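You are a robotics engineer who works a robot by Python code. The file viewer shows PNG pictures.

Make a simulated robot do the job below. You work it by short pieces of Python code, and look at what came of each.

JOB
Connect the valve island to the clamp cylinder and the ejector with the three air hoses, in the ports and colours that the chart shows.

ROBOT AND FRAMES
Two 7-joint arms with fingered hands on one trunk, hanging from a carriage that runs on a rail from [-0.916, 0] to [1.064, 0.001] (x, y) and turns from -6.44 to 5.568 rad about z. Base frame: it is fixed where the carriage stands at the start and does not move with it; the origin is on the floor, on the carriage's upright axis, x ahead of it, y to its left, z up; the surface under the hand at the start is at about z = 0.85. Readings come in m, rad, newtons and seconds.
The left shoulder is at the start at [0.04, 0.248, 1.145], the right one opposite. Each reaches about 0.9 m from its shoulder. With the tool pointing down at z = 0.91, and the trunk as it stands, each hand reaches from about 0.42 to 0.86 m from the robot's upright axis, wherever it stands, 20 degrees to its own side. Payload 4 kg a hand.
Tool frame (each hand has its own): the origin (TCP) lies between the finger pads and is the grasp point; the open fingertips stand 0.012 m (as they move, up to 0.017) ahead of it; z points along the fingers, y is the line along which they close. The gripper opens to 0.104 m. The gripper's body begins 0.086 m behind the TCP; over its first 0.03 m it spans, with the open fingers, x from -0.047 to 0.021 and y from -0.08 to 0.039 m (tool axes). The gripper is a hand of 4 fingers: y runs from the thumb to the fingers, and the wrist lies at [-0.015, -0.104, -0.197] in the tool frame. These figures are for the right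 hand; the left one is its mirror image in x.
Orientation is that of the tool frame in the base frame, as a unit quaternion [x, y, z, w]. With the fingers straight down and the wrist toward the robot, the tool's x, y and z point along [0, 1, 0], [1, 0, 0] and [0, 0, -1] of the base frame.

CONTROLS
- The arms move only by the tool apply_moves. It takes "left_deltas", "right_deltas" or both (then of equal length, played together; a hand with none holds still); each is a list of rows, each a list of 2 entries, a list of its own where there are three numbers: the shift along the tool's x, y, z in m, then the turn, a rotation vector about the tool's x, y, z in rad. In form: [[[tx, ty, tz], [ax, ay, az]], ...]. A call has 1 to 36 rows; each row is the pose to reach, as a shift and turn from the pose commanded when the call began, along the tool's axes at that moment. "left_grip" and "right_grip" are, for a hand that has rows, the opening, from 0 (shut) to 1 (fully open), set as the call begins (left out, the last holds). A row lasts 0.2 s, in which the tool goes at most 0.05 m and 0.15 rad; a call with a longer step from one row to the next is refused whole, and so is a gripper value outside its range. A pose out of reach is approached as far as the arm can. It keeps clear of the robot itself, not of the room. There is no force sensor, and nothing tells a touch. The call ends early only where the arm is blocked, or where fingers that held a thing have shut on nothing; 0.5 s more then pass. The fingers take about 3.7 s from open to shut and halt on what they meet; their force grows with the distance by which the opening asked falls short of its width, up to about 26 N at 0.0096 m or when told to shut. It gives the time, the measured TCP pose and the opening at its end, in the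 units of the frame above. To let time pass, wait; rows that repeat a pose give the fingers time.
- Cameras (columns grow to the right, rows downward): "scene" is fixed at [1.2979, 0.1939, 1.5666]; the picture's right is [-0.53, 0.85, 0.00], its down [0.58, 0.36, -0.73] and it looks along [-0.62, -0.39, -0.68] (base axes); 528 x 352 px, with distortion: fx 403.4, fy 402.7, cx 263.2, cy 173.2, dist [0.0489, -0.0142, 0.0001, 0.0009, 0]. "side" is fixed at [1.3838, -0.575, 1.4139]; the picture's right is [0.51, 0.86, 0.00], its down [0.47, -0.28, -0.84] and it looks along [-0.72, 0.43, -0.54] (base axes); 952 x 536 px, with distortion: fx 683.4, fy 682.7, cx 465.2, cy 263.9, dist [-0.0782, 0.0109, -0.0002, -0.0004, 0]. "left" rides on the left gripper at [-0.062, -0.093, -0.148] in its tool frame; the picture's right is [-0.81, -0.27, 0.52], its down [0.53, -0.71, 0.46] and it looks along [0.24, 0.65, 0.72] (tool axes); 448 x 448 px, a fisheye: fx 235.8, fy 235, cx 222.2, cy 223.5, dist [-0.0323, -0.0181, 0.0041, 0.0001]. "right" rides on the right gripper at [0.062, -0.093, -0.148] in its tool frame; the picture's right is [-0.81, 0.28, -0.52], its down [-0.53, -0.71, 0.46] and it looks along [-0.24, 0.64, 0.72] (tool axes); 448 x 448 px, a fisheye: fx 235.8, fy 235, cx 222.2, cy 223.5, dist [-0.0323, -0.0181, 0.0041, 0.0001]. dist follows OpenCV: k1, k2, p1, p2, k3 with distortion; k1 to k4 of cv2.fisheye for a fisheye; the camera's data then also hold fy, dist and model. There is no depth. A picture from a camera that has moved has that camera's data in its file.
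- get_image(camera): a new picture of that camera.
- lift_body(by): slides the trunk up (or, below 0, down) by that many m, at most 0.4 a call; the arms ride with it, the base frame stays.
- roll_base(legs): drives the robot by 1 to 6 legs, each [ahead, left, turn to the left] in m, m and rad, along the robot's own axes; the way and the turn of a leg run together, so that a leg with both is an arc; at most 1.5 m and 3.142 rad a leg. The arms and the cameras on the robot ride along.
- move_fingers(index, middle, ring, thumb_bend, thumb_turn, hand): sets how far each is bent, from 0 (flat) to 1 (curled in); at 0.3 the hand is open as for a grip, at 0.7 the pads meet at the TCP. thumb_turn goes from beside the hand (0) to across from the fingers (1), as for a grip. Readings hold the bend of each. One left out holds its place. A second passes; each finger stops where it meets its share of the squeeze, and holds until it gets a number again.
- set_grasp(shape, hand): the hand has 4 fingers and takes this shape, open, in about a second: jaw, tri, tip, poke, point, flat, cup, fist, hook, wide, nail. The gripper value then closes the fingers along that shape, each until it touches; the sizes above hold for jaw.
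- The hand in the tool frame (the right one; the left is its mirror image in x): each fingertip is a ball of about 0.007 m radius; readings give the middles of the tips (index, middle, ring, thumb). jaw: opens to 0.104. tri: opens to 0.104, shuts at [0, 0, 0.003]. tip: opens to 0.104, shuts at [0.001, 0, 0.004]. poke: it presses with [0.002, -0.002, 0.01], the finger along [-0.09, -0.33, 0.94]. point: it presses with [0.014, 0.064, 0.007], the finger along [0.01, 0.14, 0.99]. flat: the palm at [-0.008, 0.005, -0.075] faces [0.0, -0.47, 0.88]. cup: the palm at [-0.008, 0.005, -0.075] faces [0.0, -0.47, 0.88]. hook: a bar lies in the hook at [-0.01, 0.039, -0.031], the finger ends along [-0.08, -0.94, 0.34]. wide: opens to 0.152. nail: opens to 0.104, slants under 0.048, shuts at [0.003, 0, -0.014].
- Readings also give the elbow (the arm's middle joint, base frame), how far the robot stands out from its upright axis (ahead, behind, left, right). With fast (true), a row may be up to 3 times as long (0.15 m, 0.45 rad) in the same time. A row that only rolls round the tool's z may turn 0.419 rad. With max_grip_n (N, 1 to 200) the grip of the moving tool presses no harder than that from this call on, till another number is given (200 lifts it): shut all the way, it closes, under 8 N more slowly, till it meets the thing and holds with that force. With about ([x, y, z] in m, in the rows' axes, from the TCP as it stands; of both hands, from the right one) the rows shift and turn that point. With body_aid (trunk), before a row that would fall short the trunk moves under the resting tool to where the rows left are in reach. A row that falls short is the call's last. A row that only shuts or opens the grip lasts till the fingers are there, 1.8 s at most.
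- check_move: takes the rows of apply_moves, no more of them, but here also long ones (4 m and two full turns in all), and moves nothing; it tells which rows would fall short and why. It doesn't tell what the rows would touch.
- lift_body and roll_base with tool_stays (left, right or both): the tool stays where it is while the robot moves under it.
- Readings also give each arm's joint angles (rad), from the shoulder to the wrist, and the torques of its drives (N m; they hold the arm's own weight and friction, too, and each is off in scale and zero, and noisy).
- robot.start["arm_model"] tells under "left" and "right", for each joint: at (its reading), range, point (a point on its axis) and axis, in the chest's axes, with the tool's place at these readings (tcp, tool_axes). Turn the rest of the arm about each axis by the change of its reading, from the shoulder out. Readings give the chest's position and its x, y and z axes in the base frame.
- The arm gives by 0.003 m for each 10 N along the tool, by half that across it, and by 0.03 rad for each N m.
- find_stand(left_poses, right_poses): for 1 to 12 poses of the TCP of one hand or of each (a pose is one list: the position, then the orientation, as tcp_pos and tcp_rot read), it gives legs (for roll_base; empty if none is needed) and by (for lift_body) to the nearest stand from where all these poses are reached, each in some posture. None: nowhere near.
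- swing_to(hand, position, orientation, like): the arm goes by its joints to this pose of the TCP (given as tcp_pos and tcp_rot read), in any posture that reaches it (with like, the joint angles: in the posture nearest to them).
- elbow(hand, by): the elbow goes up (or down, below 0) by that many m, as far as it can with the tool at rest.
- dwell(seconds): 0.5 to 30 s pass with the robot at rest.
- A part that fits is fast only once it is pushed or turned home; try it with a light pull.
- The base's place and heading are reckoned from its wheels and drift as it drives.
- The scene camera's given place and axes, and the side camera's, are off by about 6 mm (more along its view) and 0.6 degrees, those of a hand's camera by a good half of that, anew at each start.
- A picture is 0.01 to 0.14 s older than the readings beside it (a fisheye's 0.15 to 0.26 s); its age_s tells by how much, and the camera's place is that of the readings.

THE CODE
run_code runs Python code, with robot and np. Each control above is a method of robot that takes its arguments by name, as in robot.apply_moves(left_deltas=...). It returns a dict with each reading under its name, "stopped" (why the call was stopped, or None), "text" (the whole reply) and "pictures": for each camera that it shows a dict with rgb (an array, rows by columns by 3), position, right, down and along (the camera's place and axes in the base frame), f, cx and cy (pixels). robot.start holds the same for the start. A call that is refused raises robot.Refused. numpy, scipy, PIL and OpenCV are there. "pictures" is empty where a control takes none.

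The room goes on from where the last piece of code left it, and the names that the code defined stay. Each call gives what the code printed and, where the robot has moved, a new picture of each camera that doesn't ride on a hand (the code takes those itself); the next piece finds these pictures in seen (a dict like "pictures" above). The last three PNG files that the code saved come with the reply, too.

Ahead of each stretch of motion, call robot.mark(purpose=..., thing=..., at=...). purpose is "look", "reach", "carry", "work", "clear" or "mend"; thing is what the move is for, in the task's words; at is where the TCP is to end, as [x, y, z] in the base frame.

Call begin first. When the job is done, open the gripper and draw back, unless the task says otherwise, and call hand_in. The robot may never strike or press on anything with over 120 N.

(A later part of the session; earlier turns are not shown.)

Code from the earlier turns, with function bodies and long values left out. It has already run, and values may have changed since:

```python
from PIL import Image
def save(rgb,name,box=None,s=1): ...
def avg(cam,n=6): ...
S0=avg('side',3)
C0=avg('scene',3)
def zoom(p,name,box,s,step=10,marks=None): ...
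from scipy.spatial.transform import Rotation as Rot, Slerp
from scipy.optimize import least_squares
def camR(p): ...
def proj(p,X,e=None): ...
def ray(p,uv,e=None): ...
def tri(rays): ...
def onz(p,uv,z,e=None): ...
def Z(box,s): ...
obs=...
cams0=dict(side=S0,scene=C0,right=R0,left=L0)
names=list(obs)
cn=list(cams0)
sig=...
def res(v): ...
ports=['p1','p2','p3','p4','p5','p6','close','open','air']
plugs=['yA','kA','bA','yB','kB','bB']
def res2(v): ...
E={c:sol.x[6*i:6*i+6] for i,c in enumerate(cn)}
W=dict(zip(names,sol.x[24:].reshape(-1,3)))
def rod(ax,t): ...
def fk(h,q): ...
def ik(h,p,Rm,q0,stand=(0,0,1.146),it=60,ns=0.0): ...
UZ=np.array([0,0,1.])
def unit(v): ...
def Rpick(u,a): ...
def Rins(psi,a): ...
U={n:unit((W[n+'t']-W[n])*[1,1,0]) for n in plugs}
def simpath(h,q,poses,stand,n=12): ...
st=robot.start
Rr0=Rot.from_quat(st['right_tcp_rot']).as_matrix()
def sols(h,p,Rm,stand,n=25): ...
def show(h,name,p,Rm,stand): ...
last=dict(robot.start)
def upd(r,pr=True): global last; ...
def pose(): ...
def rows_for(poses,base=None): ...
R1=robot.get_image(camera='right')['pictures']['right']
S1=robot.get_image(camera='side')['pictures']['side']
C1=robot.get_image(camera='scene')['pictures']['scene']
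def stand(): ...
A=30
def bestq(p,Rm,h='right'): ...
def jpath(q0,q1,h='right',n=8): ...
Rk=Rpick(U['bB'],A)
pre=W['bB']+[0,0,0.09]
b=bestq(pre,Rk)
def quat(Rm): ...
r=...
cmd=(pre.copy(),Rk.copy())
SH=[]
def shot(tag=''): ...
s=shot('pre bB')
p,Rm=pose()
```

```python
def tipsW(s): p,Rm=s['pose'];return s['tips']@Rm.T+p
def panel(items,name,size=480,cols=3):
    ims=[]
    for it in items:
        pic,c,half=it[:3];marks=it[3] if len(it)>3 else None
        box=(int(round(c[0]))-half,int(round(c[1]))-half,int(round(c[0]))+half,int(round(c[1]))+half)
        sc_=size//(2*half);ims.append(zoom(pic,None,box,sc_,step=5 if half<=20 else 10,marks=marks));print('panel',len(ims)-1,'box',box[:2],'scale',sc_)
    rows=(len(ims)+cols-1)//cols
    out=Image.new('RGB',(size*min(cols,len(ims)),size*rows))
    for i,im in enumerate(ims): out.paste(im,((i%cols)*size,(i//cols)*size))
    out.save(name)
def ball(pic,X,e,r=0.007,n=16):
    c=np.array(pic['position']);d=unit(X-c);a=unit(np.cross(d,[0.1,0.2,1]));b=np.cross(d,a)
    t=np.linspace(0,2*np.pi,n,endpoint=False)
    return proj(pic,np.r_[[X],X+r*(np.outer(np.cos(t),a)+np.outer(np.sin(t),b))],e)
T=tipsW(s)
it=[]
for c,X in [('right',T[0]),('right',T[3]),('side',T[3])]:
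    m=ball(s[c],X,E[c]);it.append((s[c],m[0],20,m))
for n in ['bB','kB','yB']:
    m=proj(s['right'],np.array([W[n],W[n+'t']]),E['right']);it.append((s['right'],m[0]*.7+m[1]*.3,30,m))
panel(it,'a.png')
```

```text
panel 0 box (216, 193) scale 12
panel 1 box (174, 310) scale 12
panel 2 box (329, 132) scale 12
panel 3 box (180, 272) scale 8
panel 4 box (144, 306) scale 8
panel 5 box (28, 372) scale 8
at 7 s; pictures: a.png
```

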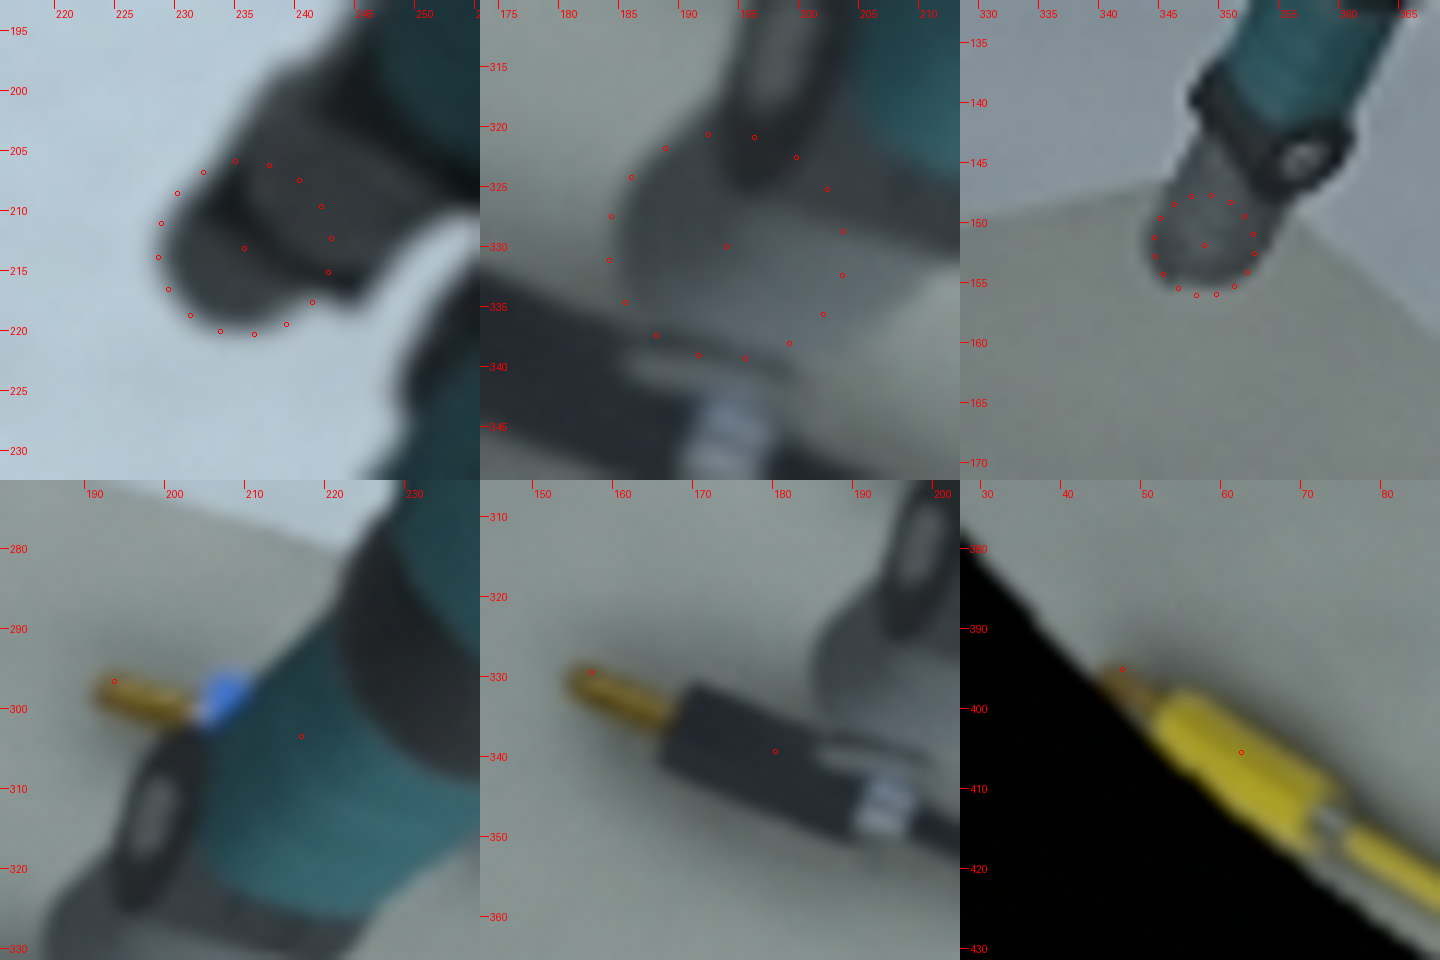

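```python
SH0=dict(cams0);SH0['pose']=(np.array(st['right_tcp_pos']),Rr0);SH0['tips']=np.array(st['right_fingertips'])
OB=[]
for n in names:
    for c,uv in obs[n].items(): OB.append((SH0,c,n,np.array(uv),0.25 if n in ports else 0.6))
s1=SH[0]
OB+=[(s1,'right',0,np.array([235.6,212.9]),0.9),(s1,'right',3,np.array([194.2,329.5]),1.0),(s1,'side',3,np.array([348.6,151.5]),0.6),
(s1,'right','bBt',np.array([193.6,298.25]),.4),(s1,'right','kBt',np.array([156.75,330.9]),.4),(s1,'right','kB',np.array([180.1,341.1]),.5),(s1,'right','yBt',np.array([47.25,396.9]),.6),(s1,'right','yB',np.array([62.9,407.5]),.6)]
def BA(pr=True):
    global E,W
    nm=[];sh=[]
    for o in OB:
        if isinstance(o[2],str) and o[2] not in nm: nm.append(o[2])
        if not any(o[0] is x for x in sh): sh.append(o[0])
    idx=[[i for i,x in enumerate(sh) if x is o[0]][0] for o in OB]
    def f(v,det=False):
        Ee={c:v[6*i:6*i+6] for i,c in enumerate(cn)};X=dict(zip(nm,v[24:24+3*len(nm)].reshape(-1,3)));D=v[24+3*len(nm):].reshape(-1,6);r=[]
        for (s_,c,n,uv,sg),i in zip(OB,idx):
            p,Rm=s_['pose'];d=D[i]
            if isinstance(n,str):
                x=X[n]
                if c=='right': x=x-d[:3]-np.cross(d[3:],x-p)
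            else:
                x=Rm@s_['tips'][n]+p
                if c!='right': x=x+d[:3]+np.cross(d[3:],x-p)
            rr=(proj(s_[c],x,Ee[c])[0]-uv)
            if det and np.linalg.norm(rr)>1.8*sg: print('  big',i,c,n,rr)
            r+=list(rr/sg)
        zp=np.array([X[n][2] for n in ports]);zq=np.array([X[n][2] for n in plugs+[q+'t' for q in plugs]])
        return np.r_[r,np.concatenate([Ee[c]/sig[c] for c in cn]),(D/np.r_[[.0005]*3,[.0015]*3]).ravel(),(zp-zp.mean())/0.0002,(zq-zq.mean())/0.0004,(np.linalg.norm(X['p1']-X['p6'])-0.18)/0.0002]
    v=np.r_[np.concatenate([E[c] for c in cn]),np.concatenate([W[n] for n in nm]),np.zeros(6*len(sh))]
    so=least_squares(f,v,x_scale=0.001,max_nfev=8);v=so.x;f(v,True)
    E={c:v[6*i:6*i+6] for i,c in enumerate(cn)};W.update(dict(zip(nm,v[24:24+3*len(nm)].reshape(-1,3))))
    for x,d in zip(sh,v[24+3*len(nm):].reshape(-1,6)): x['d']=d
    sd=np.sqrt(np.diag(np.linalg.inv(so.jac.T@so.jac)))[24:24+3*len(nm)].reshape(-1,3)
    if pr:
        print('cost',so.cost,E)
        for n,q in zip(nm,sd): print(n,W[n],q)
BA()
def plugpts(c,u,L=0.028,r=0.0075,Ls=0.017,rs=0.003,up=UZ):
    a=unit(np.cross(u,up));b=np.cross(a,u);t=np.radians(22.5+45*np.arange(8));ring=np.outer(np.cos(t),a)+np.outer(np.sin(t),b)
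    return np.r_[c+u*L/2+r*ring,c-u*L/2+r*ring,c+u*(L/2+Ls-rs)+rs*ring,[c+u*(L/2+Ls)]]
U={n:unit((W[n+'t']-W[n])*[1,1,0]) for n in plugs}
it=[]
for pic,c,n in [(S0,'side','yA'),(S0,'side','kA'),(S0,'side','bA'),(s1['right'],'right','kB'),(s1['right'],'right','yB'),(C0,'scene','bA')]:
    m=proj(pic,plugpts(W[n],U[n]),E[c]);it.append((pic,m.mean(0),24,m))
panel(it,'a.png')
```

```text
cost 19.28048231598649 {'side': array([ 0.0035, -0.0027,  0.0045, -0.0038, -0.0008, -0.0021]), 'scene': array([ 0.0007,  0.0056, -0.004 , -0.0058,  0.0051, -0.0078]), 'right': array([ 0.0004,  0.0019, -0.0056, -0.0037, -0.001 ,  0.0037]), 'left': array([ 0.0025, -0.0022,  0.0036, -0.0012,  0.0036, -0.0003])}
p1 [ 0.9152 -0.3889  0.8976] [0.0011 0.0013 0.0011]
p2 [ 0.879  -0.389   0.8976] [0.0012 0.0012 0.0011]
p3 [ 0.8431 -0.389   0.8976] [0.0011 0.0012 0.0011]
p4 [ 0.8073 -0.3891  0.8976] [0.0011 0.0011 0.0011]
p5 [ 0.7714 -0.3892  0.8976] [0.0011 0.0011 0.0011]
p6 [ 0.7352 -0.3894  0.8975] [0.0011 0.001  0.0011]
close [ 0.6358 -0.3897  0.8976] [0.0009 0.0009 0.0011]
open [ 0.5561 -0.39    0.8975] [0.0008 0.0008 0.0011]
air [ 0.4165 -0.3904  0.8975] [0.0007 0.0007 0.0011]
yA [ 0.8949 -0.2691  0.8598] [0.0013 0.0014 0.0012]
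kA [ 0.9938 -0.2164  0.8596] [0.0014 0.0015 0.0012]
bA [ 1.0184 -0.1264  0.8596] [0.0015 0.0016 0.0012]
yAt [ 0.9229 -0.2659  0.8594] [0.0014 0.0014 0.0012]
kAt [ 1.022  -0.2179  0.8594] [0.0015 0.0016 0.0012]
bAt [ 1.0471 -0.1259  0.8595] [0.0015 0.0017 0.0012]
yB [ 0.248  -0.3428  0.8595] [0.001  0.0009 0.0012]
kB [ 0.3436 -0.19    0.8596] [0.0007 0.0008 0.0012]
bB [ 0.3673 -0.1352  0.8595] [0.0012 0.0011 0.0012]
yBt [ 0.2224 -0.3459  0.8596] [0.0011 0.0009 0.0012]
kBt [ 0.3154 -0.1889  0.8596] [0.0008 0.0007 0.0012]
bBt [ 0.3392 -0.136   0.8595] [0.0008 0.0008 0.0012]
vc [ 0.9521 -0.3573  0.8543] [0.0015 0.0015 0.0015]
panel 0 box (455, 379) scale 10
panel 1 box (544, 418) scale 10
panel 2 box (623, 400) scale 10
panel 3 box (148, 313) scale 10
panel 4 box (33, 379) scale 10
panel 5 box (167, 273) scale 10
at 7 s; pictures: a.png
```

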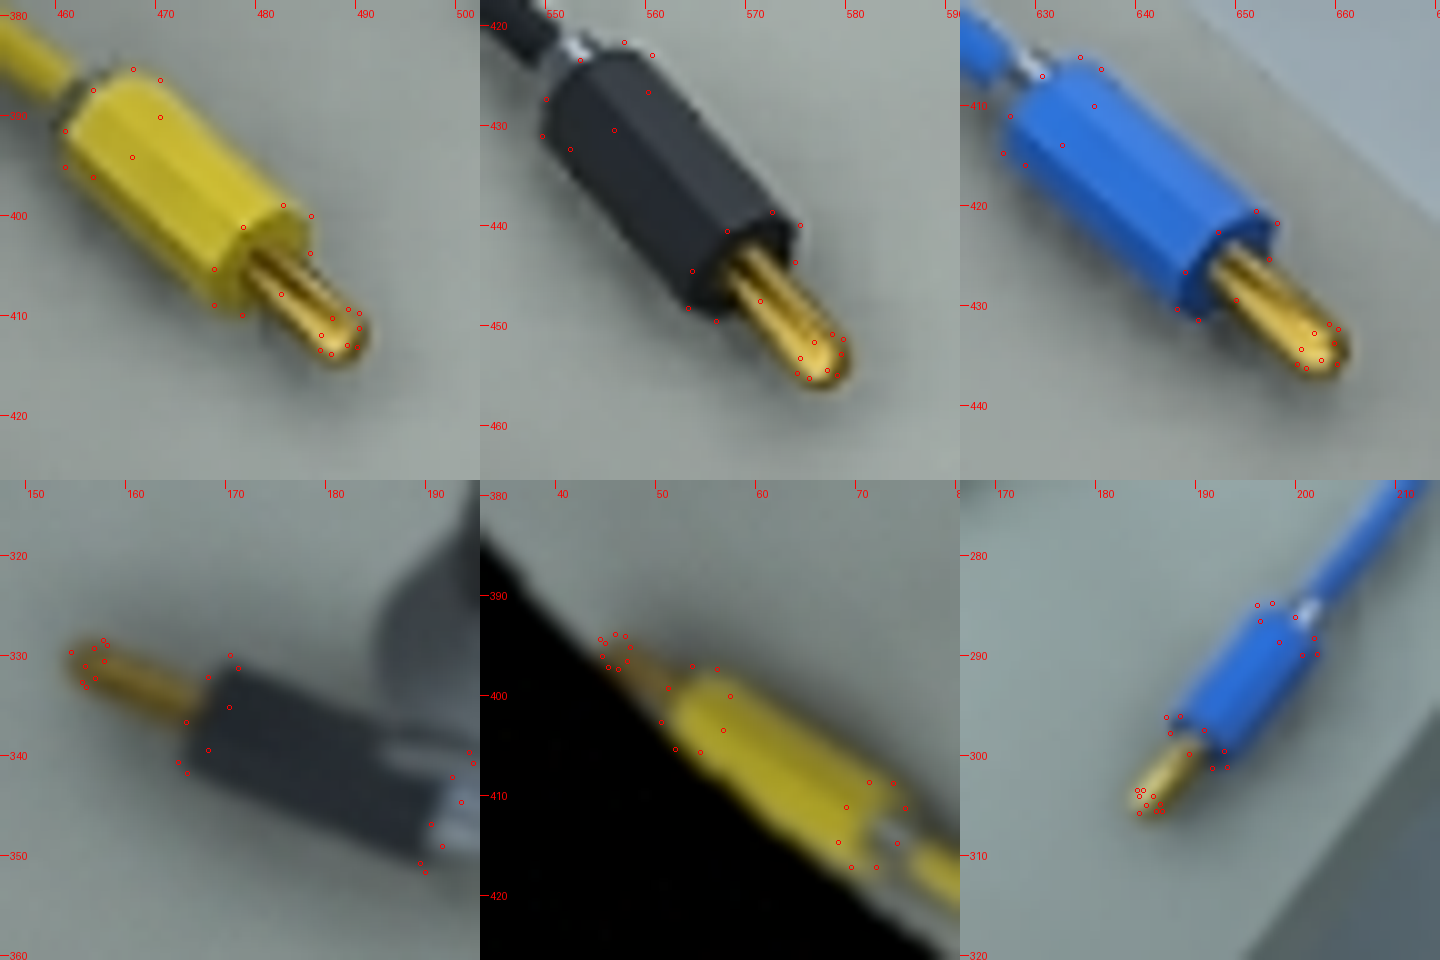

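```python
def interp(a,b,n,ease=True):
    sl=Slerp([0,1],Rot.from_matrix([a[1],b[1]]));out=[]
    for i in range(1,n+1):
        t=i/n
        if ease: t=0.5*t+0.5*(0.5-0.5*np.cos(np.pi*t))
        t=min(t,1.0);out.append((a[0]+(b[0]-a[0])*t,sl(t).as_matrix()))
    return out
def play(poses,grip=None,pr=True,**kw):
    global cmd
    assert len(poses)<=36,len(poses)
    if grip is not None: kw['right_grip']=float(grip)
    r=upd(robot.apply_moves(right_deltas=rows_for(poses,cmd),**kw),pr)
    if r['stopped']: print(r['text']);cmd=pose()
    else: cmd=(poses[-1][0].copy(),poses[-1][1].copy())
    p,Rm=pose()
    if pr: print(' err',p-cmd[0],Rot.from_matrix(Rm@cmd[1].T).as_rotvec(),'chest',last['chest position'])
    return r
def go(p,Rm=None,grip=None,v=0.025,w=0.1,n=None,**kw):
    Rm=cmd[1] if Rm is None else Rm;p=np.array(p,float)
    if n is None: n=max(1,int(np.ceil(max(np.linalg.norm(p-cmd[0])/v,Rot.from_matrix(cmd[1].T@Rm).magnitude()/w))))
    return play(interp(cmd,(p,Rm),n),grip,**kw)
Rk=Rpick(U['bB'],A);PIN=np.array([0.001,0,0.007])
r=go(W['bB']-Rk@PIN+[0,0,0.018],Rk,grip=0.27,n=12)
s=shot('above bB');T=tipsW(s);print(T, r['pictures'].keys())
it=[]
for c in ['right','side','scene']:
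    m=np.r_[ball(s[c],T[0],E[c]),ball(s[c],T[3],E[c]),proj(s[c],plugpts(W['bB'],U['bB'],r=.007),E[c])];it.append((s[c],m.mean(0),40 if c=='right' else 30,m))
for n in ['kB','yB']:
    m=proj(s['right'],plugpts(W[n],U[n],r=.007),E['right']);it.append((s['right'],m.mean(0),40,m))
panel(it,'a.png')
```

```text
t 9.8 stopped None pos [0.3705, -0.1359, 0.8827] open 0.0266 bend [0.58, 0.93, 0.95, 0.59, 1.0]
 tips [[0.0002, 0.0212, 0.0043], [-0.0089, -0.0044, -0.0469], [-0.0247, -0.0068, -0.0552], [0.0002, -0.0224, 0.0024]] 
 q [0.803, 0.77, -1.283, 1.555, 1.876, -1.264, -0.892] elb [0.2293, -0.4531, 1.1552] tau [14.17, 3.33, 6.88, 3.59, 0.72, 0.01, -0.02]
 err [-0.0011 -0.0008 -0.0004] [ 0.0018  0.0023 -0.0056] chest [-0.0009, 0.0002, 1.3237]
[[ 0.3677 -0.1148  0.8791]
 [ 0.4018 -0.1397  0.9188]
 [ 0.4197 -0.1417  0.918 ]
 [ 0.3696 -0.1583  0.8807]] dict_keys([])
panel 0 box (174, 228) scale 6
panel 1 box (352, 154) scale 8
panel 2 box (303, 89) scale 8
panel 3 box (118, 276) scale 6
panel 4 box (-19, 355) scale 6
at 10 s; pictures: scene, side, a.png
```

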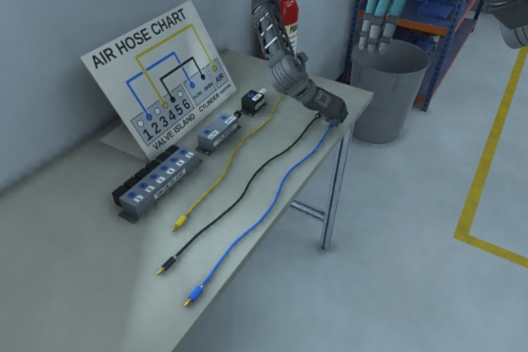

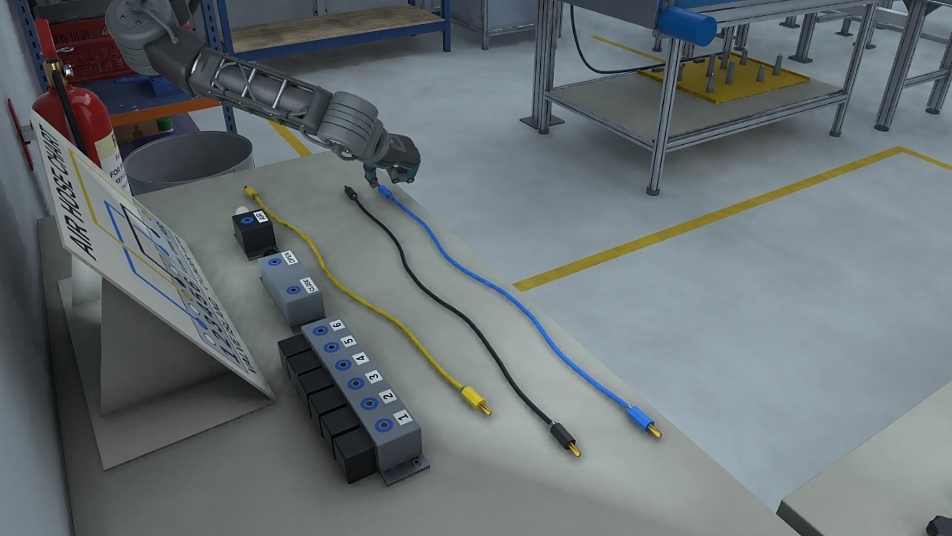

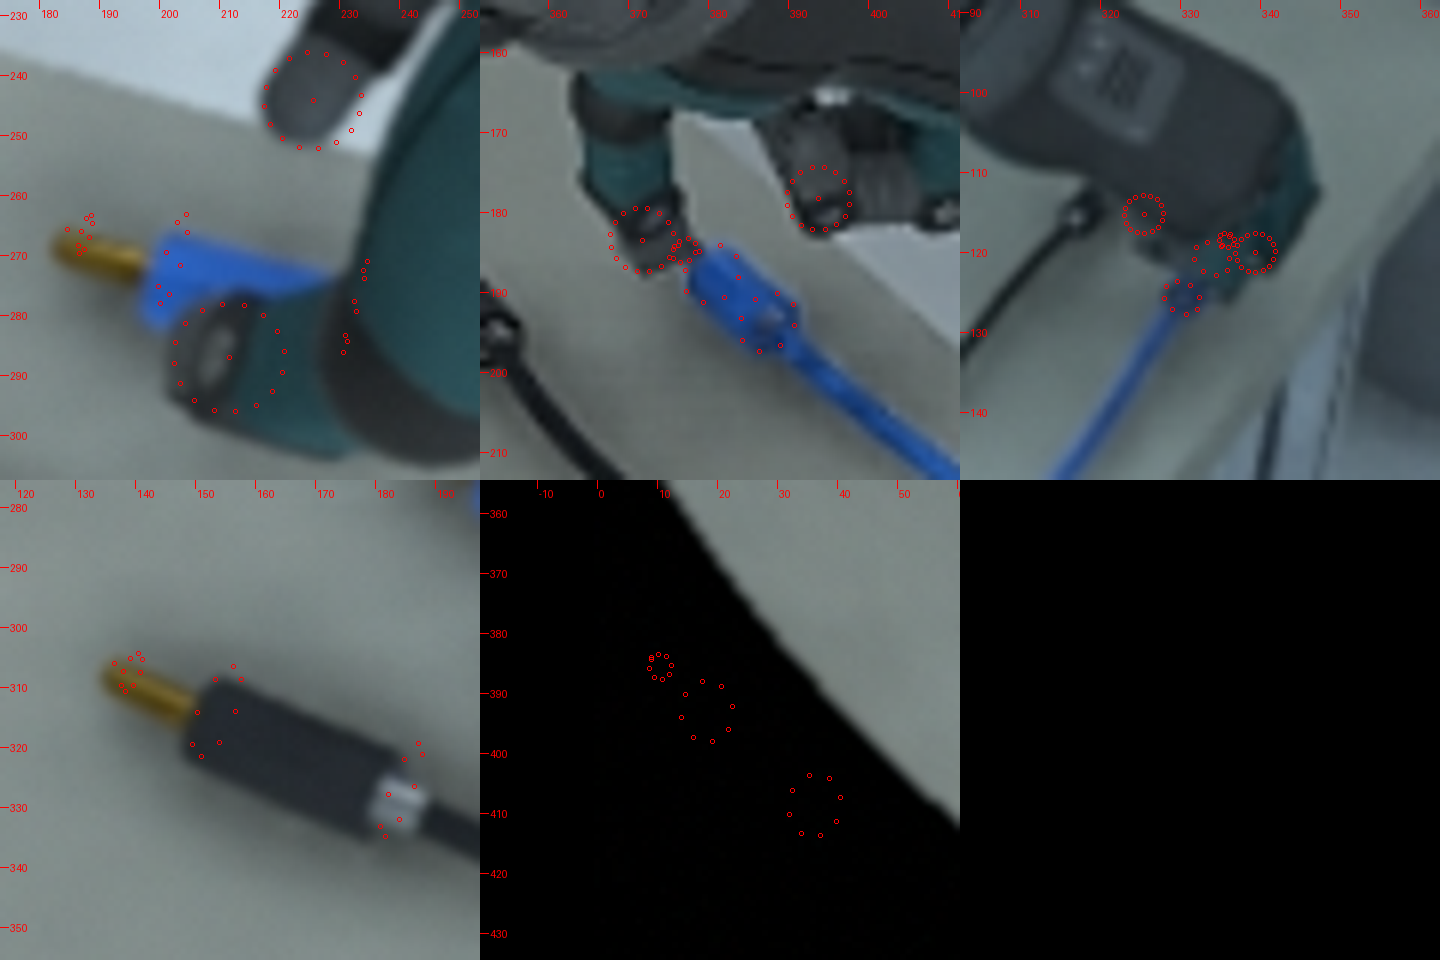

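```python
s2=s
OB+=[(s2,'right',0,np.array([224.5,244.3]),0.9),(s2,'side',0,np.array([393.6,178.1]),0.7),(s2,'side',3,np.array([371.75,183.9]),0.7),
(s2,'right','bBt',np.array([185.3,268.7]),.4),(s2,'right','kBt',np.array([137.5,308.2]),.4),(s2,'right','kB',np.array([166.7,322.0]),.5)]
PS=np.r_[[.0007]*3,[.0025]*3]
def BA(pr=True):
    global E,W
    nm=[];sh=[]
    for o in OB:
        if isinstance(o[2],str) and o[2] not in nm: nm.append(o[2])
        if not any(o[0] is x for x in sh): sh.append(o[0])
    idx=[[i for i,x in enumerate(sh) if x is o[0]][0] for o in OB]
    groups={}
    for k,(o,i) in enumerate(zip(OB,idx)): groups.setdefault((i,o[1]),[]).append(o)
    def f(v,det=False):
        Ee={c:v[6*i:6*i+6] for i,c in enumerate(cn)};X=dict(zip(nm,v[24:24+3*len(nm)].reshape(-1,3)));D=v[24+3*len(nm):].reshape(-1,6);r=[]
        for (i,c),os_ in groups.items():
            s_=sh[i];p,Rm=s_['pose'];d=D[i]
            x=np.array([X[o[2]] if isinstance(o[2],str) else Rm@s_['tips'][o[2]]+p for o in os_])
            sg=np.array([(-1. if c=='right' else 0.) if isinstance(o[2],str) else (0. if c=='right' else 1.) for o in os_])
            x=x+sg[:,None]*(d[:3]+np.cross(d[3:],x-p))
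            rr=proj(s_[c],x,Ee[c])-np.array([o[3] for o in os_]);w_=np.array([o[4] for o in os_])
            if det:
                for o,q in zip(os_,rr):
                    if np.linalg.norm(q)>2*o[4]: print('  big',i,c,o[2],q)
            r.append((rr/w_[:,None]).ravel())
        zp=np.array([X[n][2] for n in ports]);zq=np.array([X[n][2] for n in plugs+[q+'t' for q in plugs]])
        return np.r_[np.concatenate(r),np.concatenate([Ee[c]/sig[c] for c in cn]),(D/PS).ravel(),(zp-zp.mean())/0.0002,(zq-zq.mean())/0.0004,(np.linalg.norm(X['p1']-X['p6'])-0.18)/0.0002]
    v=np.r_[np.concatenate([E[c] for c in cn]),np.concatenate([W[n] for n in nm]),np.zeros(6*len(sh))]
    so=least_squares(f,v,x_scale=0.001,max_nfev=8);v=so.x;f(v,True)
    E={c:v[6*i:6*i+6] for i,c in enumerate(cn)};W.update(dict(zip(nm,v[24:24+3*len(nm)].reshape(-1,3))))
    for x,d in zip(sh,v[24+3*len(nm):].reshape(-1,6)): x['d']=d
    sd=np.sqrt(np.diag(np.linalg.inv(so.jac.T@so.jac)))[24:24+3*len(nm)].reshape(-1,3)
    if pr:
        print('cost',so.cost,E,[x['d'] for x in sh[-3:]])
        for n,q in zip(nm,sd): print(n,W[n],q)
BA()
```

```text
cost 25.753059050483905 {'side': array([ 0.0032, -0.0025,  0.0037, -0.0038, -0.0007, -0.0024]), 'scene': array([ 0.0007,  0.0057, -0.0045, -0.0058,  0.0049, -0.008 ]), 'right': array([ 0.001 ,  0.0017, -0.0055, -0.0038, -0.0011,  0.004 ]), 'left': array([ 0.0025, -0.0023,  0.0036, -0.0014,  0.0038, -0.0004])} [array([-0.0003, -0.0001,  0.0001,  0.0005,  0.0012,  0.0003]), array([-0.0005, -0.0006, -0.0003, -0.0005,  0.0005, -0.0008]), array([ 0.0006,  0.0007,  0.0003,  0.0006, -0.0001, -0.0001])]
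p1 [ 0.9154 -0.3892  0.8974] [0.0011 0.0013 0.001 ]
p2 [ 0.8793 -0.3893  0.8974] [0.0012 0.0012 0.001 ]
p3 [ 0.8434 -0.3893  0.8974] [0.0011 0.0012 0.001 ]
p4 [ 0.8075 -0.3894  0.8975] [0.0011 0.0011 0.001 ]
p5 [ 0.7716 -0.3895  0.8974] [0.0011 0.0011 0.001 ]
p6 [ 0.7354 -0.3898  0.8973] [0.0011 0.001  0.001 ]
close [ 0.636  -0.39    0.8974] [0.0009 0.0009 0.001 ]
open [ 0.5562 -0.3904  0.8974] [0.0008 0.0008 0.001 ]
air [ 0.4165 -0.3908  0.8973] [0.0008 0.0007 0.001 ]
yA [ 0.8952 -0.2693  0.8595] [0.0013 0.0014 0.001 ]
kA [ 0.994  -0.2165  0.8593] [0.0014 0.0015 0.001 ]
bA [ 1.0187 -0.1265  0.8594] [0.0014 0.0016 0.001 ]
yAt [ 0.9232 -0.2661  0.8592] [0.0013 0.0014 0.001 ]
kAt [ 1.0223 -0.218   0.8592] [0.0014 0.0016 0.001 ]
bAt [ 1.0474 -0.126   0.8593] [0.0015 0.0017 0.001 ]
yB [ 0.2476 -0.3431  0.8593] [0.0011 0.0009 0.001 ]
kB [ 0.3433 -0.1904  0.8593] [0.0007 0.0007 0.001 ]
bB [ 0.3671 -0.1353  0.8593] [0.0012 0.0011 0.001 ]
yBt [ 0.222  -0.3462  0.8593] [0.0012 0.0009 0.001 ]
kBt [ 0.315  -0.189   0.8593] [0.0007 0.0007 0.001 ]
bBt [ 0.3389 -0.1369  0.8592] [0.0007 0.0008 0.001 ]
vc [ 0.9524 -0.3576  0.8541] [0.0015 0.0015 0.0014]
at 10 s; pictures: none, as the robot has not moved
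```

```python
r=go(cmd[0]+[-0.0005,0.0003,-0.020],n=4)
print(tipsW(dict(pose=pose(),tips=np.array(last['right_fingertips']))))
r=play([cmd],grip=0.0)
s=shot('grip bB');T=tipsW(s);print(T)
it=[]
for c in ['right','side','scene']:
    m=np.r_[ball(s[c],T[0],E[c]),ball(s[c],T[3],E[c]),proj(s[c],plugpts(W['bB'],U['bB'],r=.007),E[c])];it.append((s[c],m.mean(0),40 if c=='right' else 30,m))
panel(it,'a.png')
```

```text
t 11.0 stopped None pos [0.3715, -0.1339, 0.8631] open 0.0267 bend [0.58, 0.93, 0.95, 0.59, 1.0]
 tips [[0.0002, 0.0212, 0.0043], [-0.0089, -0.0044, -0.0469], [-0.0247, -0.0068, -0.0552], [0.0002, -0.0224, 0.0024]] 
 q [0.78, 0.744, -1.286, 1.503, 1.866, -1.253, -0.93] elb [0.2286, -0.446, 1.1476] tau [13.52, 4.18, 6.71, 3.89, 0.67, 0.04, 0.08]
 err [0.0004 0.0009 0.    ] [ 0.0018  0.0023 -0.0056] chest [-0.0009, 0.0001, 1.3237]
[[ 0.3687 -0.1128  0.8595]
 [ 0.4028 -0.1377  0.8992]
 [ 0.4207 -0.1397  0.8984]
 [ 0.3706 -0.1563  0.8611]]
t 12.5 stopped None pos [0.3715, -0.134, 0.8651] open 0.0043 bend [0.71, 0.97, 0.99, 0.65, 1.0]
 tips [[0.0017, 0.0036, 0.0027], [-0.0092, -0.0046, -0.0531], [-0.0247, -0.0076, -0.0605], [-0.0069, -0.0122, 0.0017]] 
 q [0.782, 0.745, -1.286, 1.508, 1.869, -1.257, -0.925] elb [0.2283, -0.4466, 1.1477] tau [13.43, 4.1, 6.0, 2.07, -0.53, 0.66, -0.27]
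 err [0.0004 0.0008 0.002 ] [ 0.0023  0.0023 -0.0036] chest [-0.001, -0.0, 1.3238]
[[ 0.3686 -0.1305  0.8636]
 [ 0.4062 -0.1379  0.9064]
 [ 0.4234 -0.1404  0.905 ]
 [ 0.3769 -0.1461  0.8601]]
panel 0 box (173, 227) scale 6
panel 1 box (353, 160) scale 8
panel 2 box (302, 93) scale 8
at 13 s; pictures: scene, side, a.png
```

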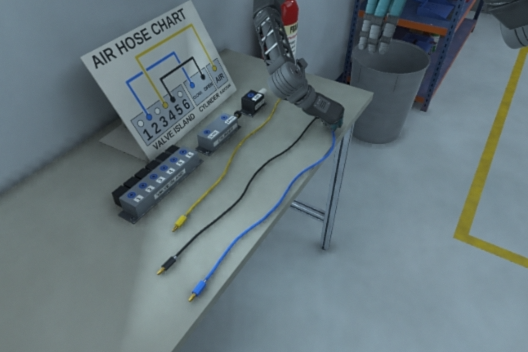

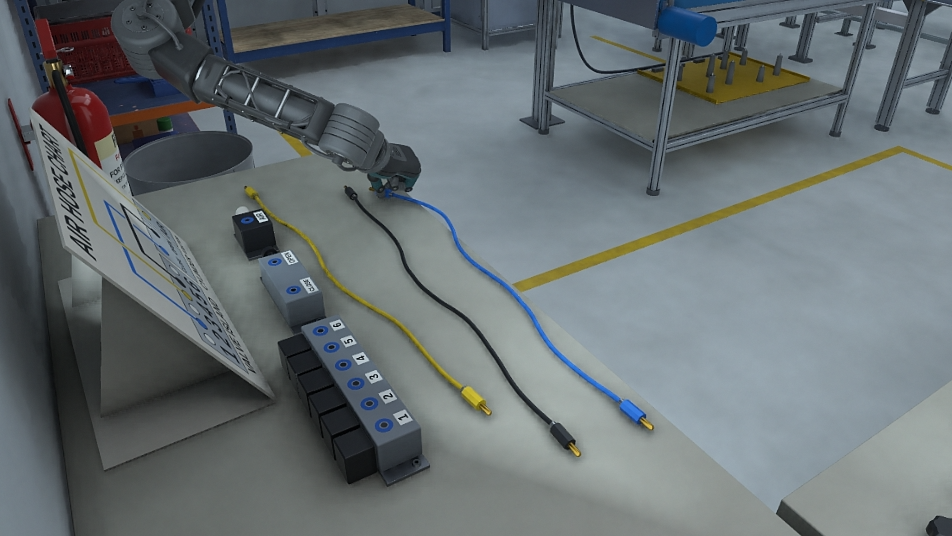

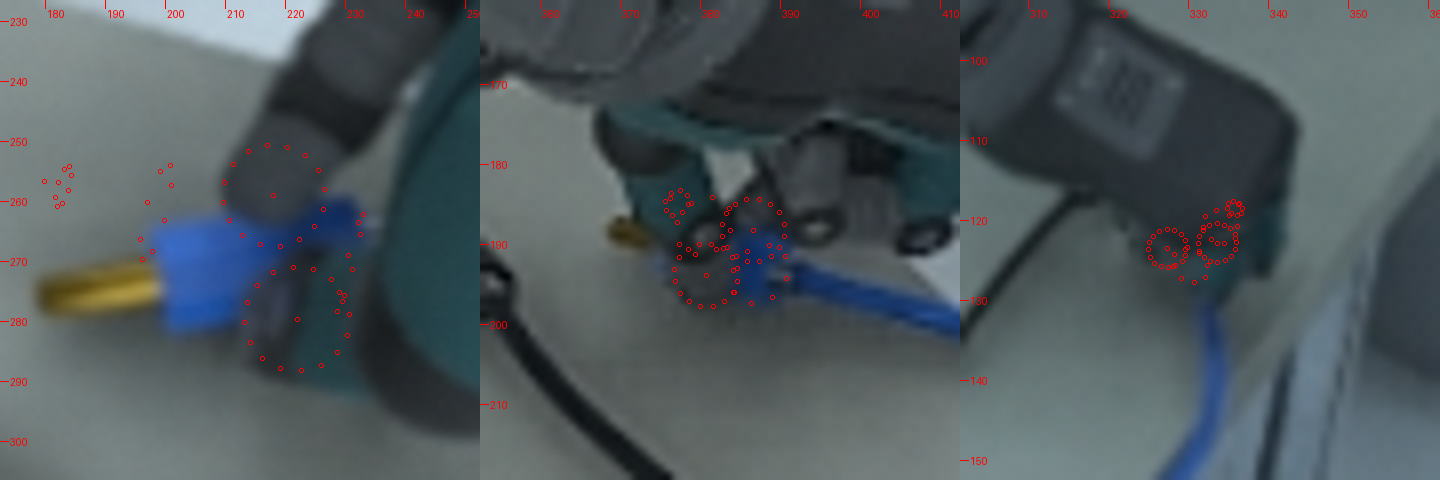

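```python
def bright(p,g=0.7):
    d=dict(p);d['rgb']=(255*(p['rgb']/255.)**g).astype(np.uint8);return d
panel([(bright(s['right']),(212,267),40),(bright(s['side']),(383,190),20)],'a.png',size=720)
tipR=(173+56/6-.5,227+298/6-.5);tipS=(353+(622-480)/8-.5,160+232/8-.5)
print(tri([ray(s['right'],tipR,E['right']),ray(s['side'],tipS,E['side'])]))
print(onz(s['right'],tipR,0.8593,E['right']),onz(s['right'],(173+162/6-.5,227+280/6-.5),0.8593,E['right']),onz(s['side'],(353+(783-480)/8-.5,160+277/8-.5),0.8593,E['side']))
print(r['text'])
```

```text
panel 0 box (172, 227) scale 9
panel 1 box (363, 170) scale 18
(array([ 0.3449, -0.1526,  0.8585]), array([0.0003, 0.0003]))
[ 0.3451 -0.1533  0.8593] [ 0.3577 -0.1458  0.8593] [ 0.3848 -0.1311  0.8593]
clock: 12.5
left_tcp_pos: [0.6381, 0.0172, 1.2738]
left_tcp_rot: [0.707, 0.707, -0.001, -0.001]
left_opening: 0.1039
left_shape: jaw
left_bend: [0.3, 0.3, 0.3, 0.3, 0.97]
left_fingertips: [[-0.006, 0.0581, 0.0024], [0.0107, 0.0595, 0.0043], [0.0288, 0.0601, 0.0001], [0.0003, -0.0593, 0.0023]]
left_joint angles: [1.239, 0.007, -0.632, 1.391, 0.358, -1.868, 0.653]
left_joint torques: [20.04, 1.11, 2.95, 3.44, -0.21, 0.98, 0.17]
left_elbow: [0.3552, 0.2304, 1.2409]
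right_tcp_pos: [0.3715, -0.134, 0.8651]
right_tcp_rot: [-0.012, 0.966, -0.002, -0.26]
right_opening: 0.0043
right_shape: tip
right_bend: [0.71, 0.97, 0.99, 0.65, 1.0]
right_fingertips: [[0.0017, 0.0036, 0.0027], [-0.0092, -0.0046, -0.0531], [-0.0247, -0.0076, -0.0605], [-0.0069, -0.0122, 0.0017]]
right_joint angles: [0.782, 0.745, -1.286, 1.508, 1.869, -1.257, -0.925]
right_joint torques: [13.43, 4.1, 6.0, 2.07, -0.53, 0.66, -0.27]
right_elbow: [0.2283, -0.4466, 1.1477]
right joints allow a turn about the tool's z of: [3.665, -2.094]
trunk travel left (down, up): [-0.447, 0.316]
robot x, y, heading: [0.0002, -0.0017, -0.002]
stands out: [0.714, 0.094, 0.316, 0.524]
chest position: [-0.001, -0.0, 1.3238]
chest axes: [[1.0, 0.0, -0.0001], [0.0, 1.0, -0.0001], [0.0001, 0.0001, 1.0]]
at 13 s; pictures: a.png
```

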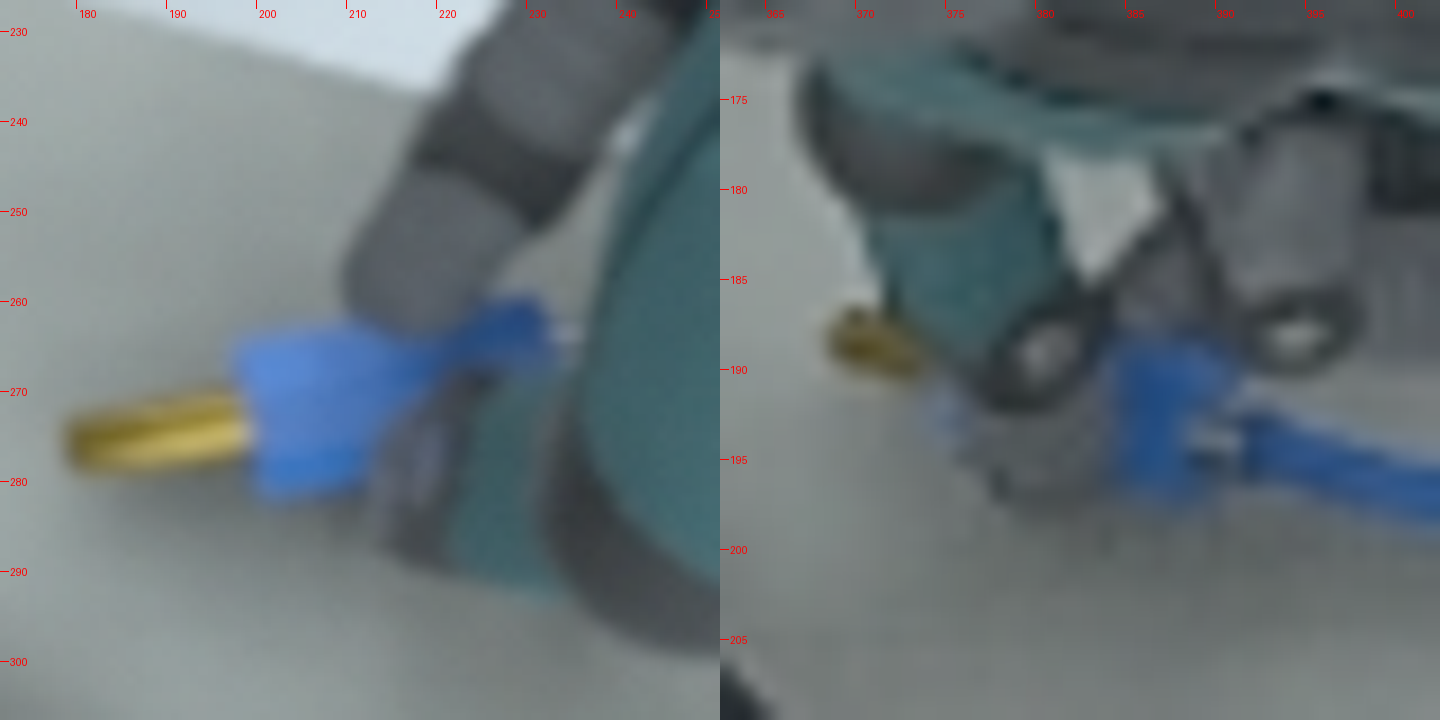

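```python
robot.mark(purpose='carry',thing='blue hose plug to the cylinder port CLOSE',at=(W['close']+[0,0,0.016]).round(3).tolist())
p0_=cmd[0].copy()
r=play([(p0_+[0,0,dz],cmd[1]) for dz in (0.001,0.003,0.008,0.016,0.026,0.038,0.05,0.06)],grip=0.0,max_grip_n=14)
s=shot('lift bB');T=tipsW(s);print(T)
def view(s,name='a.png',marks=None,X=None,hr=40,hs=20):
    X=tipsW(s)[[0,3]].mean(0) if X is None else X
    it=[]
    for c in ['right','side','scene']:
        m=proj(s[c],X,E[c])[0];it.append((bright(s[c],0.8),m,hr if c=='right' else hs,None if marks is None else proj(s[c],marks,E[c])))
    panel(it,name)
view(s,hs=30)
```

```text
t 14.2 stopped stopped in row 7 (right hand): the held thing left the tool; the commanded pose is now the measured one pos [0.3708, -0.1342, 0.9025] open 0.0 bend [0.69, 0.93, 0.95, 0.7, 1.0]
 tips [[0.002, 0.0037, 0.0039], [-0.0099, -0.0022, -0.0478], [-0.0248, -0.0078, -0.0564], [0.0015, -0.0071, 0.0034]] 
 q [0.834, 0.799, -1.286, 1.609, 1.894, -1.271, -0.853] elb [0.2297, -0.463, 1.1661] tau [14.26, 2.79, 7.04, 3.16, 0.82, -0.08, 0.03]
clock: 14.2
left_tcp_pos: [0.6381, 0.0172, 1.274]
left_tcp_rot: [0.707, 0.707, -0.001, -0.001]
left_opening: 0.1039
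left_shape: jaw
left_bend: [0.3, 0.3, 0.3, 0.3, 0.97]
left_fingertips: [[-0.006, 0.0581, 0.0024], [0.0107, 0.0595, 0.0043], [0.0288, 0.0601, 0.0001], [0.0003, -0.0593, 0.0023]]
left_joint angles: [1.241, 0.007, -0.632, 1.389, 0.358, -1.868, 0.651]
left_joint torques: [21.44, 0.09, 3.78, 3.48, -0.13, 1.0, 0.16]
left_elbow: [0.3552, 0.2304, 1.2409]
right_tcp_pos: [0.3708, -0.1342, 0.9025]
right_tcp_rot: [-0.011, 0.966, -0.002, -0.258]
right_opening: 0.0
right_shape: tip
right_bend: [0.69, 0.93, 0.95, 0.7, 1.0]
right_fingertips: [[0.002, 0.0037, 0.0039], [-0.0099, -0.0022, -0.0478], [-0.0248, -0.0078, -0.0564], [0.0015, -0.0071, 0.0034]]
right_joint angles: [0.834, 0.799, -1.286, 1.609, 1.894, -1.271, -0.853]
right_joint torques: [14.26, 2.79, 7.04, 3.16, 0.82, -0.08, 0.03]
right_elbow: [0.2297, -0.463, 1.1661]
right joints allow a turn about the tool's z of: [3.665, -2.269]
trunk travel left (down, up): [-0.447, 0.316]
robot x, y, heading: [0.0002, -0.0017, -0.002]
stands out: [0.714, 0.094, 0.316, 0.538]
chest position: [-0.001, 0.0001, 1.3235]
chest axes: [[1.0, 0.0, -0.0001], [0.0, 1.0, -0.0001], [0.0001, 0.0001, 1.0]]
stopped in row 7 (right hand): the held thing left the tool; the commanded pose is now the measured one
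 err [0. 0. 0.] [0. 0. 0.] chest [-0.001, 0.0001, 1.3235]
[[ 0.367  -0.1306  0.9001]
 [ 0.4033 -0.1357  0.939 ]
 [ 0.4206 -0.141   0.939 ]
 [ 0.368  -0.1414  0.9003]]
panel 0 box (176, 225) scale 6
panel 1 box (352, 140) scale 8
panel 2 box (304, 82) scale 8
at 14 s; pictures: scene, side, a.png
```

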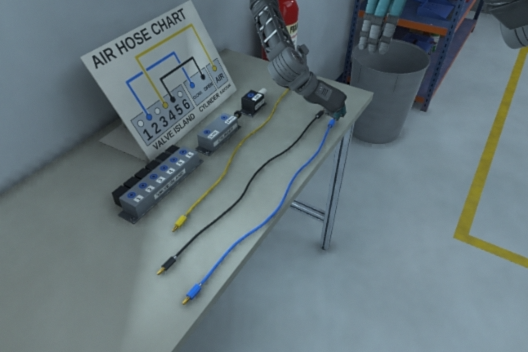

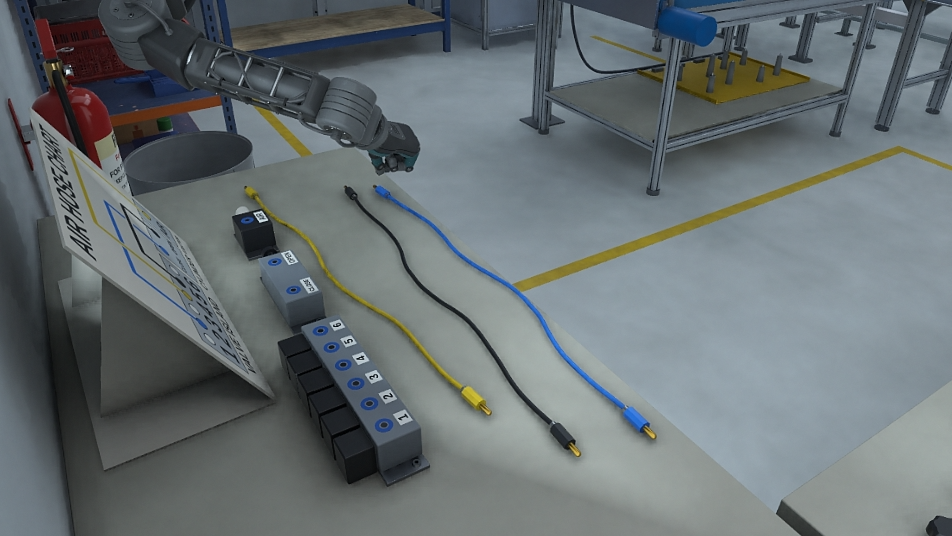

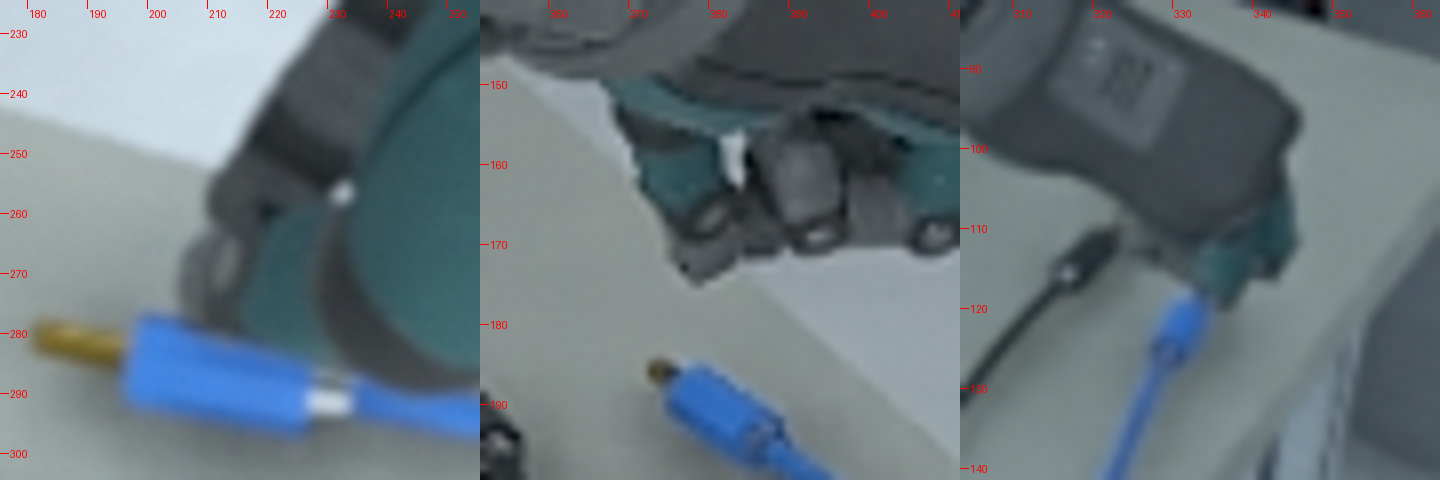

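```python
t_,e_=tri([ray(s['right'],(184.2,280.7),E['right']),ray(s['side'],(374,186),E['side'])]);print(t_,e_)
c_,e_=tri([ray(s['right'],(212.3,287.9),E['right']),ray(s['side'],(382.1,191.75),E['side'])]);print(c_,e_)
for z in (0.857,0.859):
    a,b,c=[onz(s['right'],uv,z,E['right']) for uv in [(184.2,280.7),(197.7,284.3),(226.8,291.5)]];print(a,b,c,np.linalg.norm(b-c),np.linalg.norm(a-b))
def force(tau0,tau=None,q=None):
    q=np.array(last['right_joint angles']) if q is None else q;tau=np.array(last['right_joint torques']) if tau is None else np.array(tau)
    x,R_,pts,axs=fk('right',q);J=np.cross(axs,x-pts);w=1/np.array([.7,.7,.25,.3,.06,.06,.06])
    Aw=J*w[:,None];F=-np.linalg.solve(Aw.T@Aw+np.eye(3)/100,Aw.T@((tau-np.array(tau0))*w))
    return F,np.sqrt(np.diag(np.linalg.inv(Aw.T@Aw)))
print(force([13.52, 4.18, 6.71, 3.89, 0.67, 0.04, 0.08],[13.43, 4.1, 6.0, 2.07, -0.53, 0.66, -0.27]))
panel([(bright(s['right']),(215,262),30),(bright(s['side']),(383,165),15)],'a.png',size=720)
```

```text
[ 0.3359 -0.14    0.8571] [0.001 0.001]
[ 0.3648 -0.1377  0.8572] [0.0004 0.0004]
[ 0.3359 -0.1389  0.857 ] [ 0.35   -0.1381  0.857 ] [ 0.3794 -0.1364  0.857 ] 0.029431667275110526 0.014106868603823628
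[ 0.3365 -0.1397  0.859 ] [ 0.3505 -0.139   0.859 ] [ 0.3796 -0.1374  0.859 ] 0.029150720826058442 0.013972208388877494
(array([-3.0035,  0.3892,  5.9006]), array([0.3431, 0.398 , 0.4942]))
panel 0 box (185, 232) scale 12
panel 1 box (368, 150) scale 24
at 14 s; pictures: a.png
```

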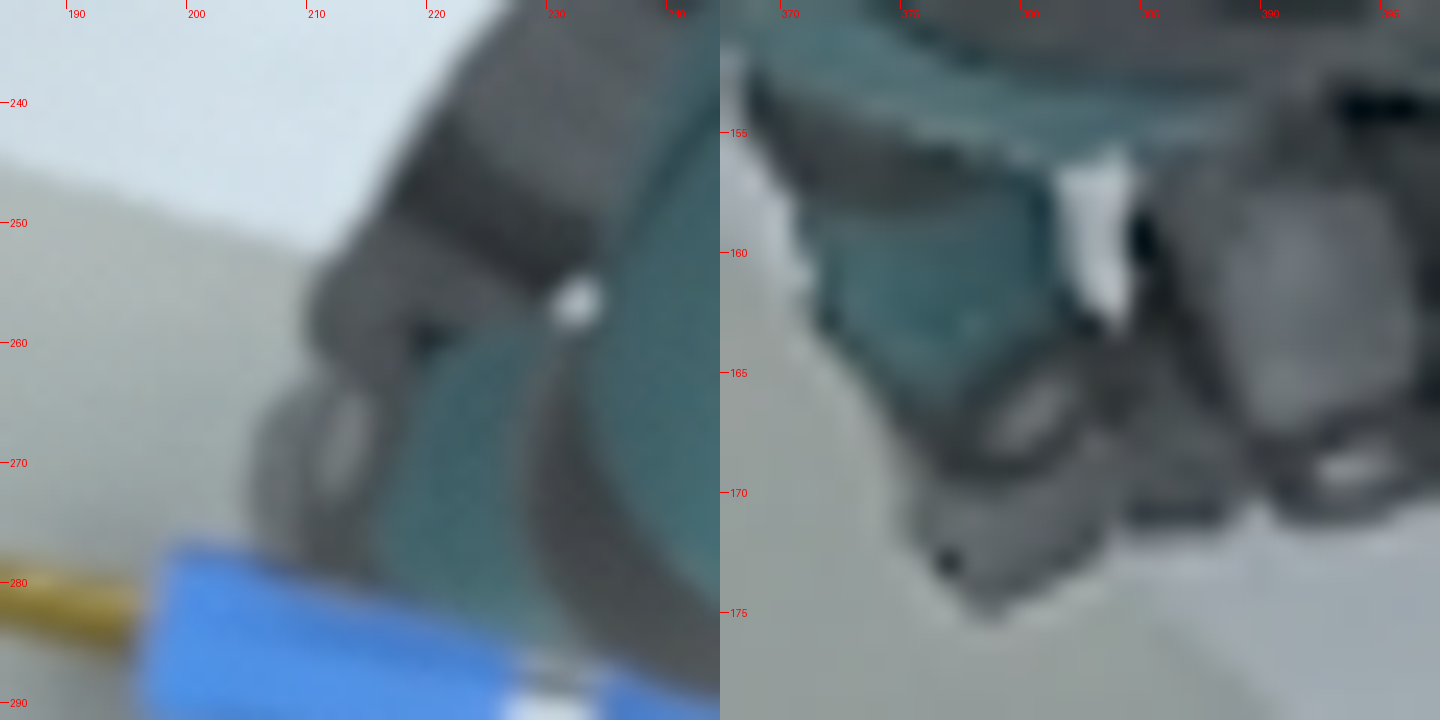

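```python
cB=np.array([0.3648,-0.1375,0.857]);uB=unit([-1,-0.06,0])
robot.mark(purpose='mend',thing='blue hose, plug at the cylinder end',at=cB.tolist())
Rk=Rpick(uB,A);Rk=Rot.from_rotvec(-uB*0.03).as_matrix()@Rk
TO=np.array([[0.0002, 0.0212, 0.0043],[0.0002, -0.0224, 0.0024]])
tgt=np.r_[cB[:2],0.8562]-Rk@np.array([0.0,-0.0015,0.0033]);print(TO@Rk.T+tgt)
tau0=[13.52, 4.18, 6.71, 3.89, 0.67, 0.04, 0.08]
r=play(interp(cmd,(tgt+[0,0,.012],Rk),6)+interp((tgt+[0,0,.012],Rk),(tgt,Rk),4),grip=0.25,max_grip_n=12)
def tw(): return tipsW(dict(pose=pose(),tips=np.array(last['right_fingertips'])))[[0,3]]
print(tw(),force(tau0))
s=shot('down bB');view(s,marks=plugpts(cB,uB,r=.007))
```

```text
[[ 0.3628 -0.1149  0.8561]
 [ 0.3663 -0.1584  0.8565]]
t 16.6 stopped None pos [0.3684, -0.138, 0.8625] open 0.0273 bend [0.6, 0.93, 0.95, 0.6, 1.0]
 tips [[0.0002, 0.0198, 0.0039], [-0.0086, -0.0039, -0.0474], [-0.0255, -0.0063, -0.0546], [0.001, -0.0209, 0.0029]] 
 q [0.778, 0.747, -1.29, 1.501, 1.885, -1.264, -0.977] elb [0.229, -0.4454, 1.1475] tau [12.16, 3.14, 4.77, 3.24, 0.16, 0.1, -0.13]
 err [ 0.002  -0.002   0.0034] [-0.0061 -0.0046 -0.0022] chest [-0.0006, -0.0001, 1.3236]
[[ 0.3651 -0.1183  0.8597]
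 [ 0.3673 -0.1589  0.86  ]] (array([ 1.3508, -0.7274,  4.961 ]), array([0.3461, 0.3985, 0.4922]))
panel 0 box (178, 226) scale 6
panel 1 box (362, 171) scale 12
panel 2 box (311, 103) scale 12
at 17 s; pictures: scene, side, a.png
```

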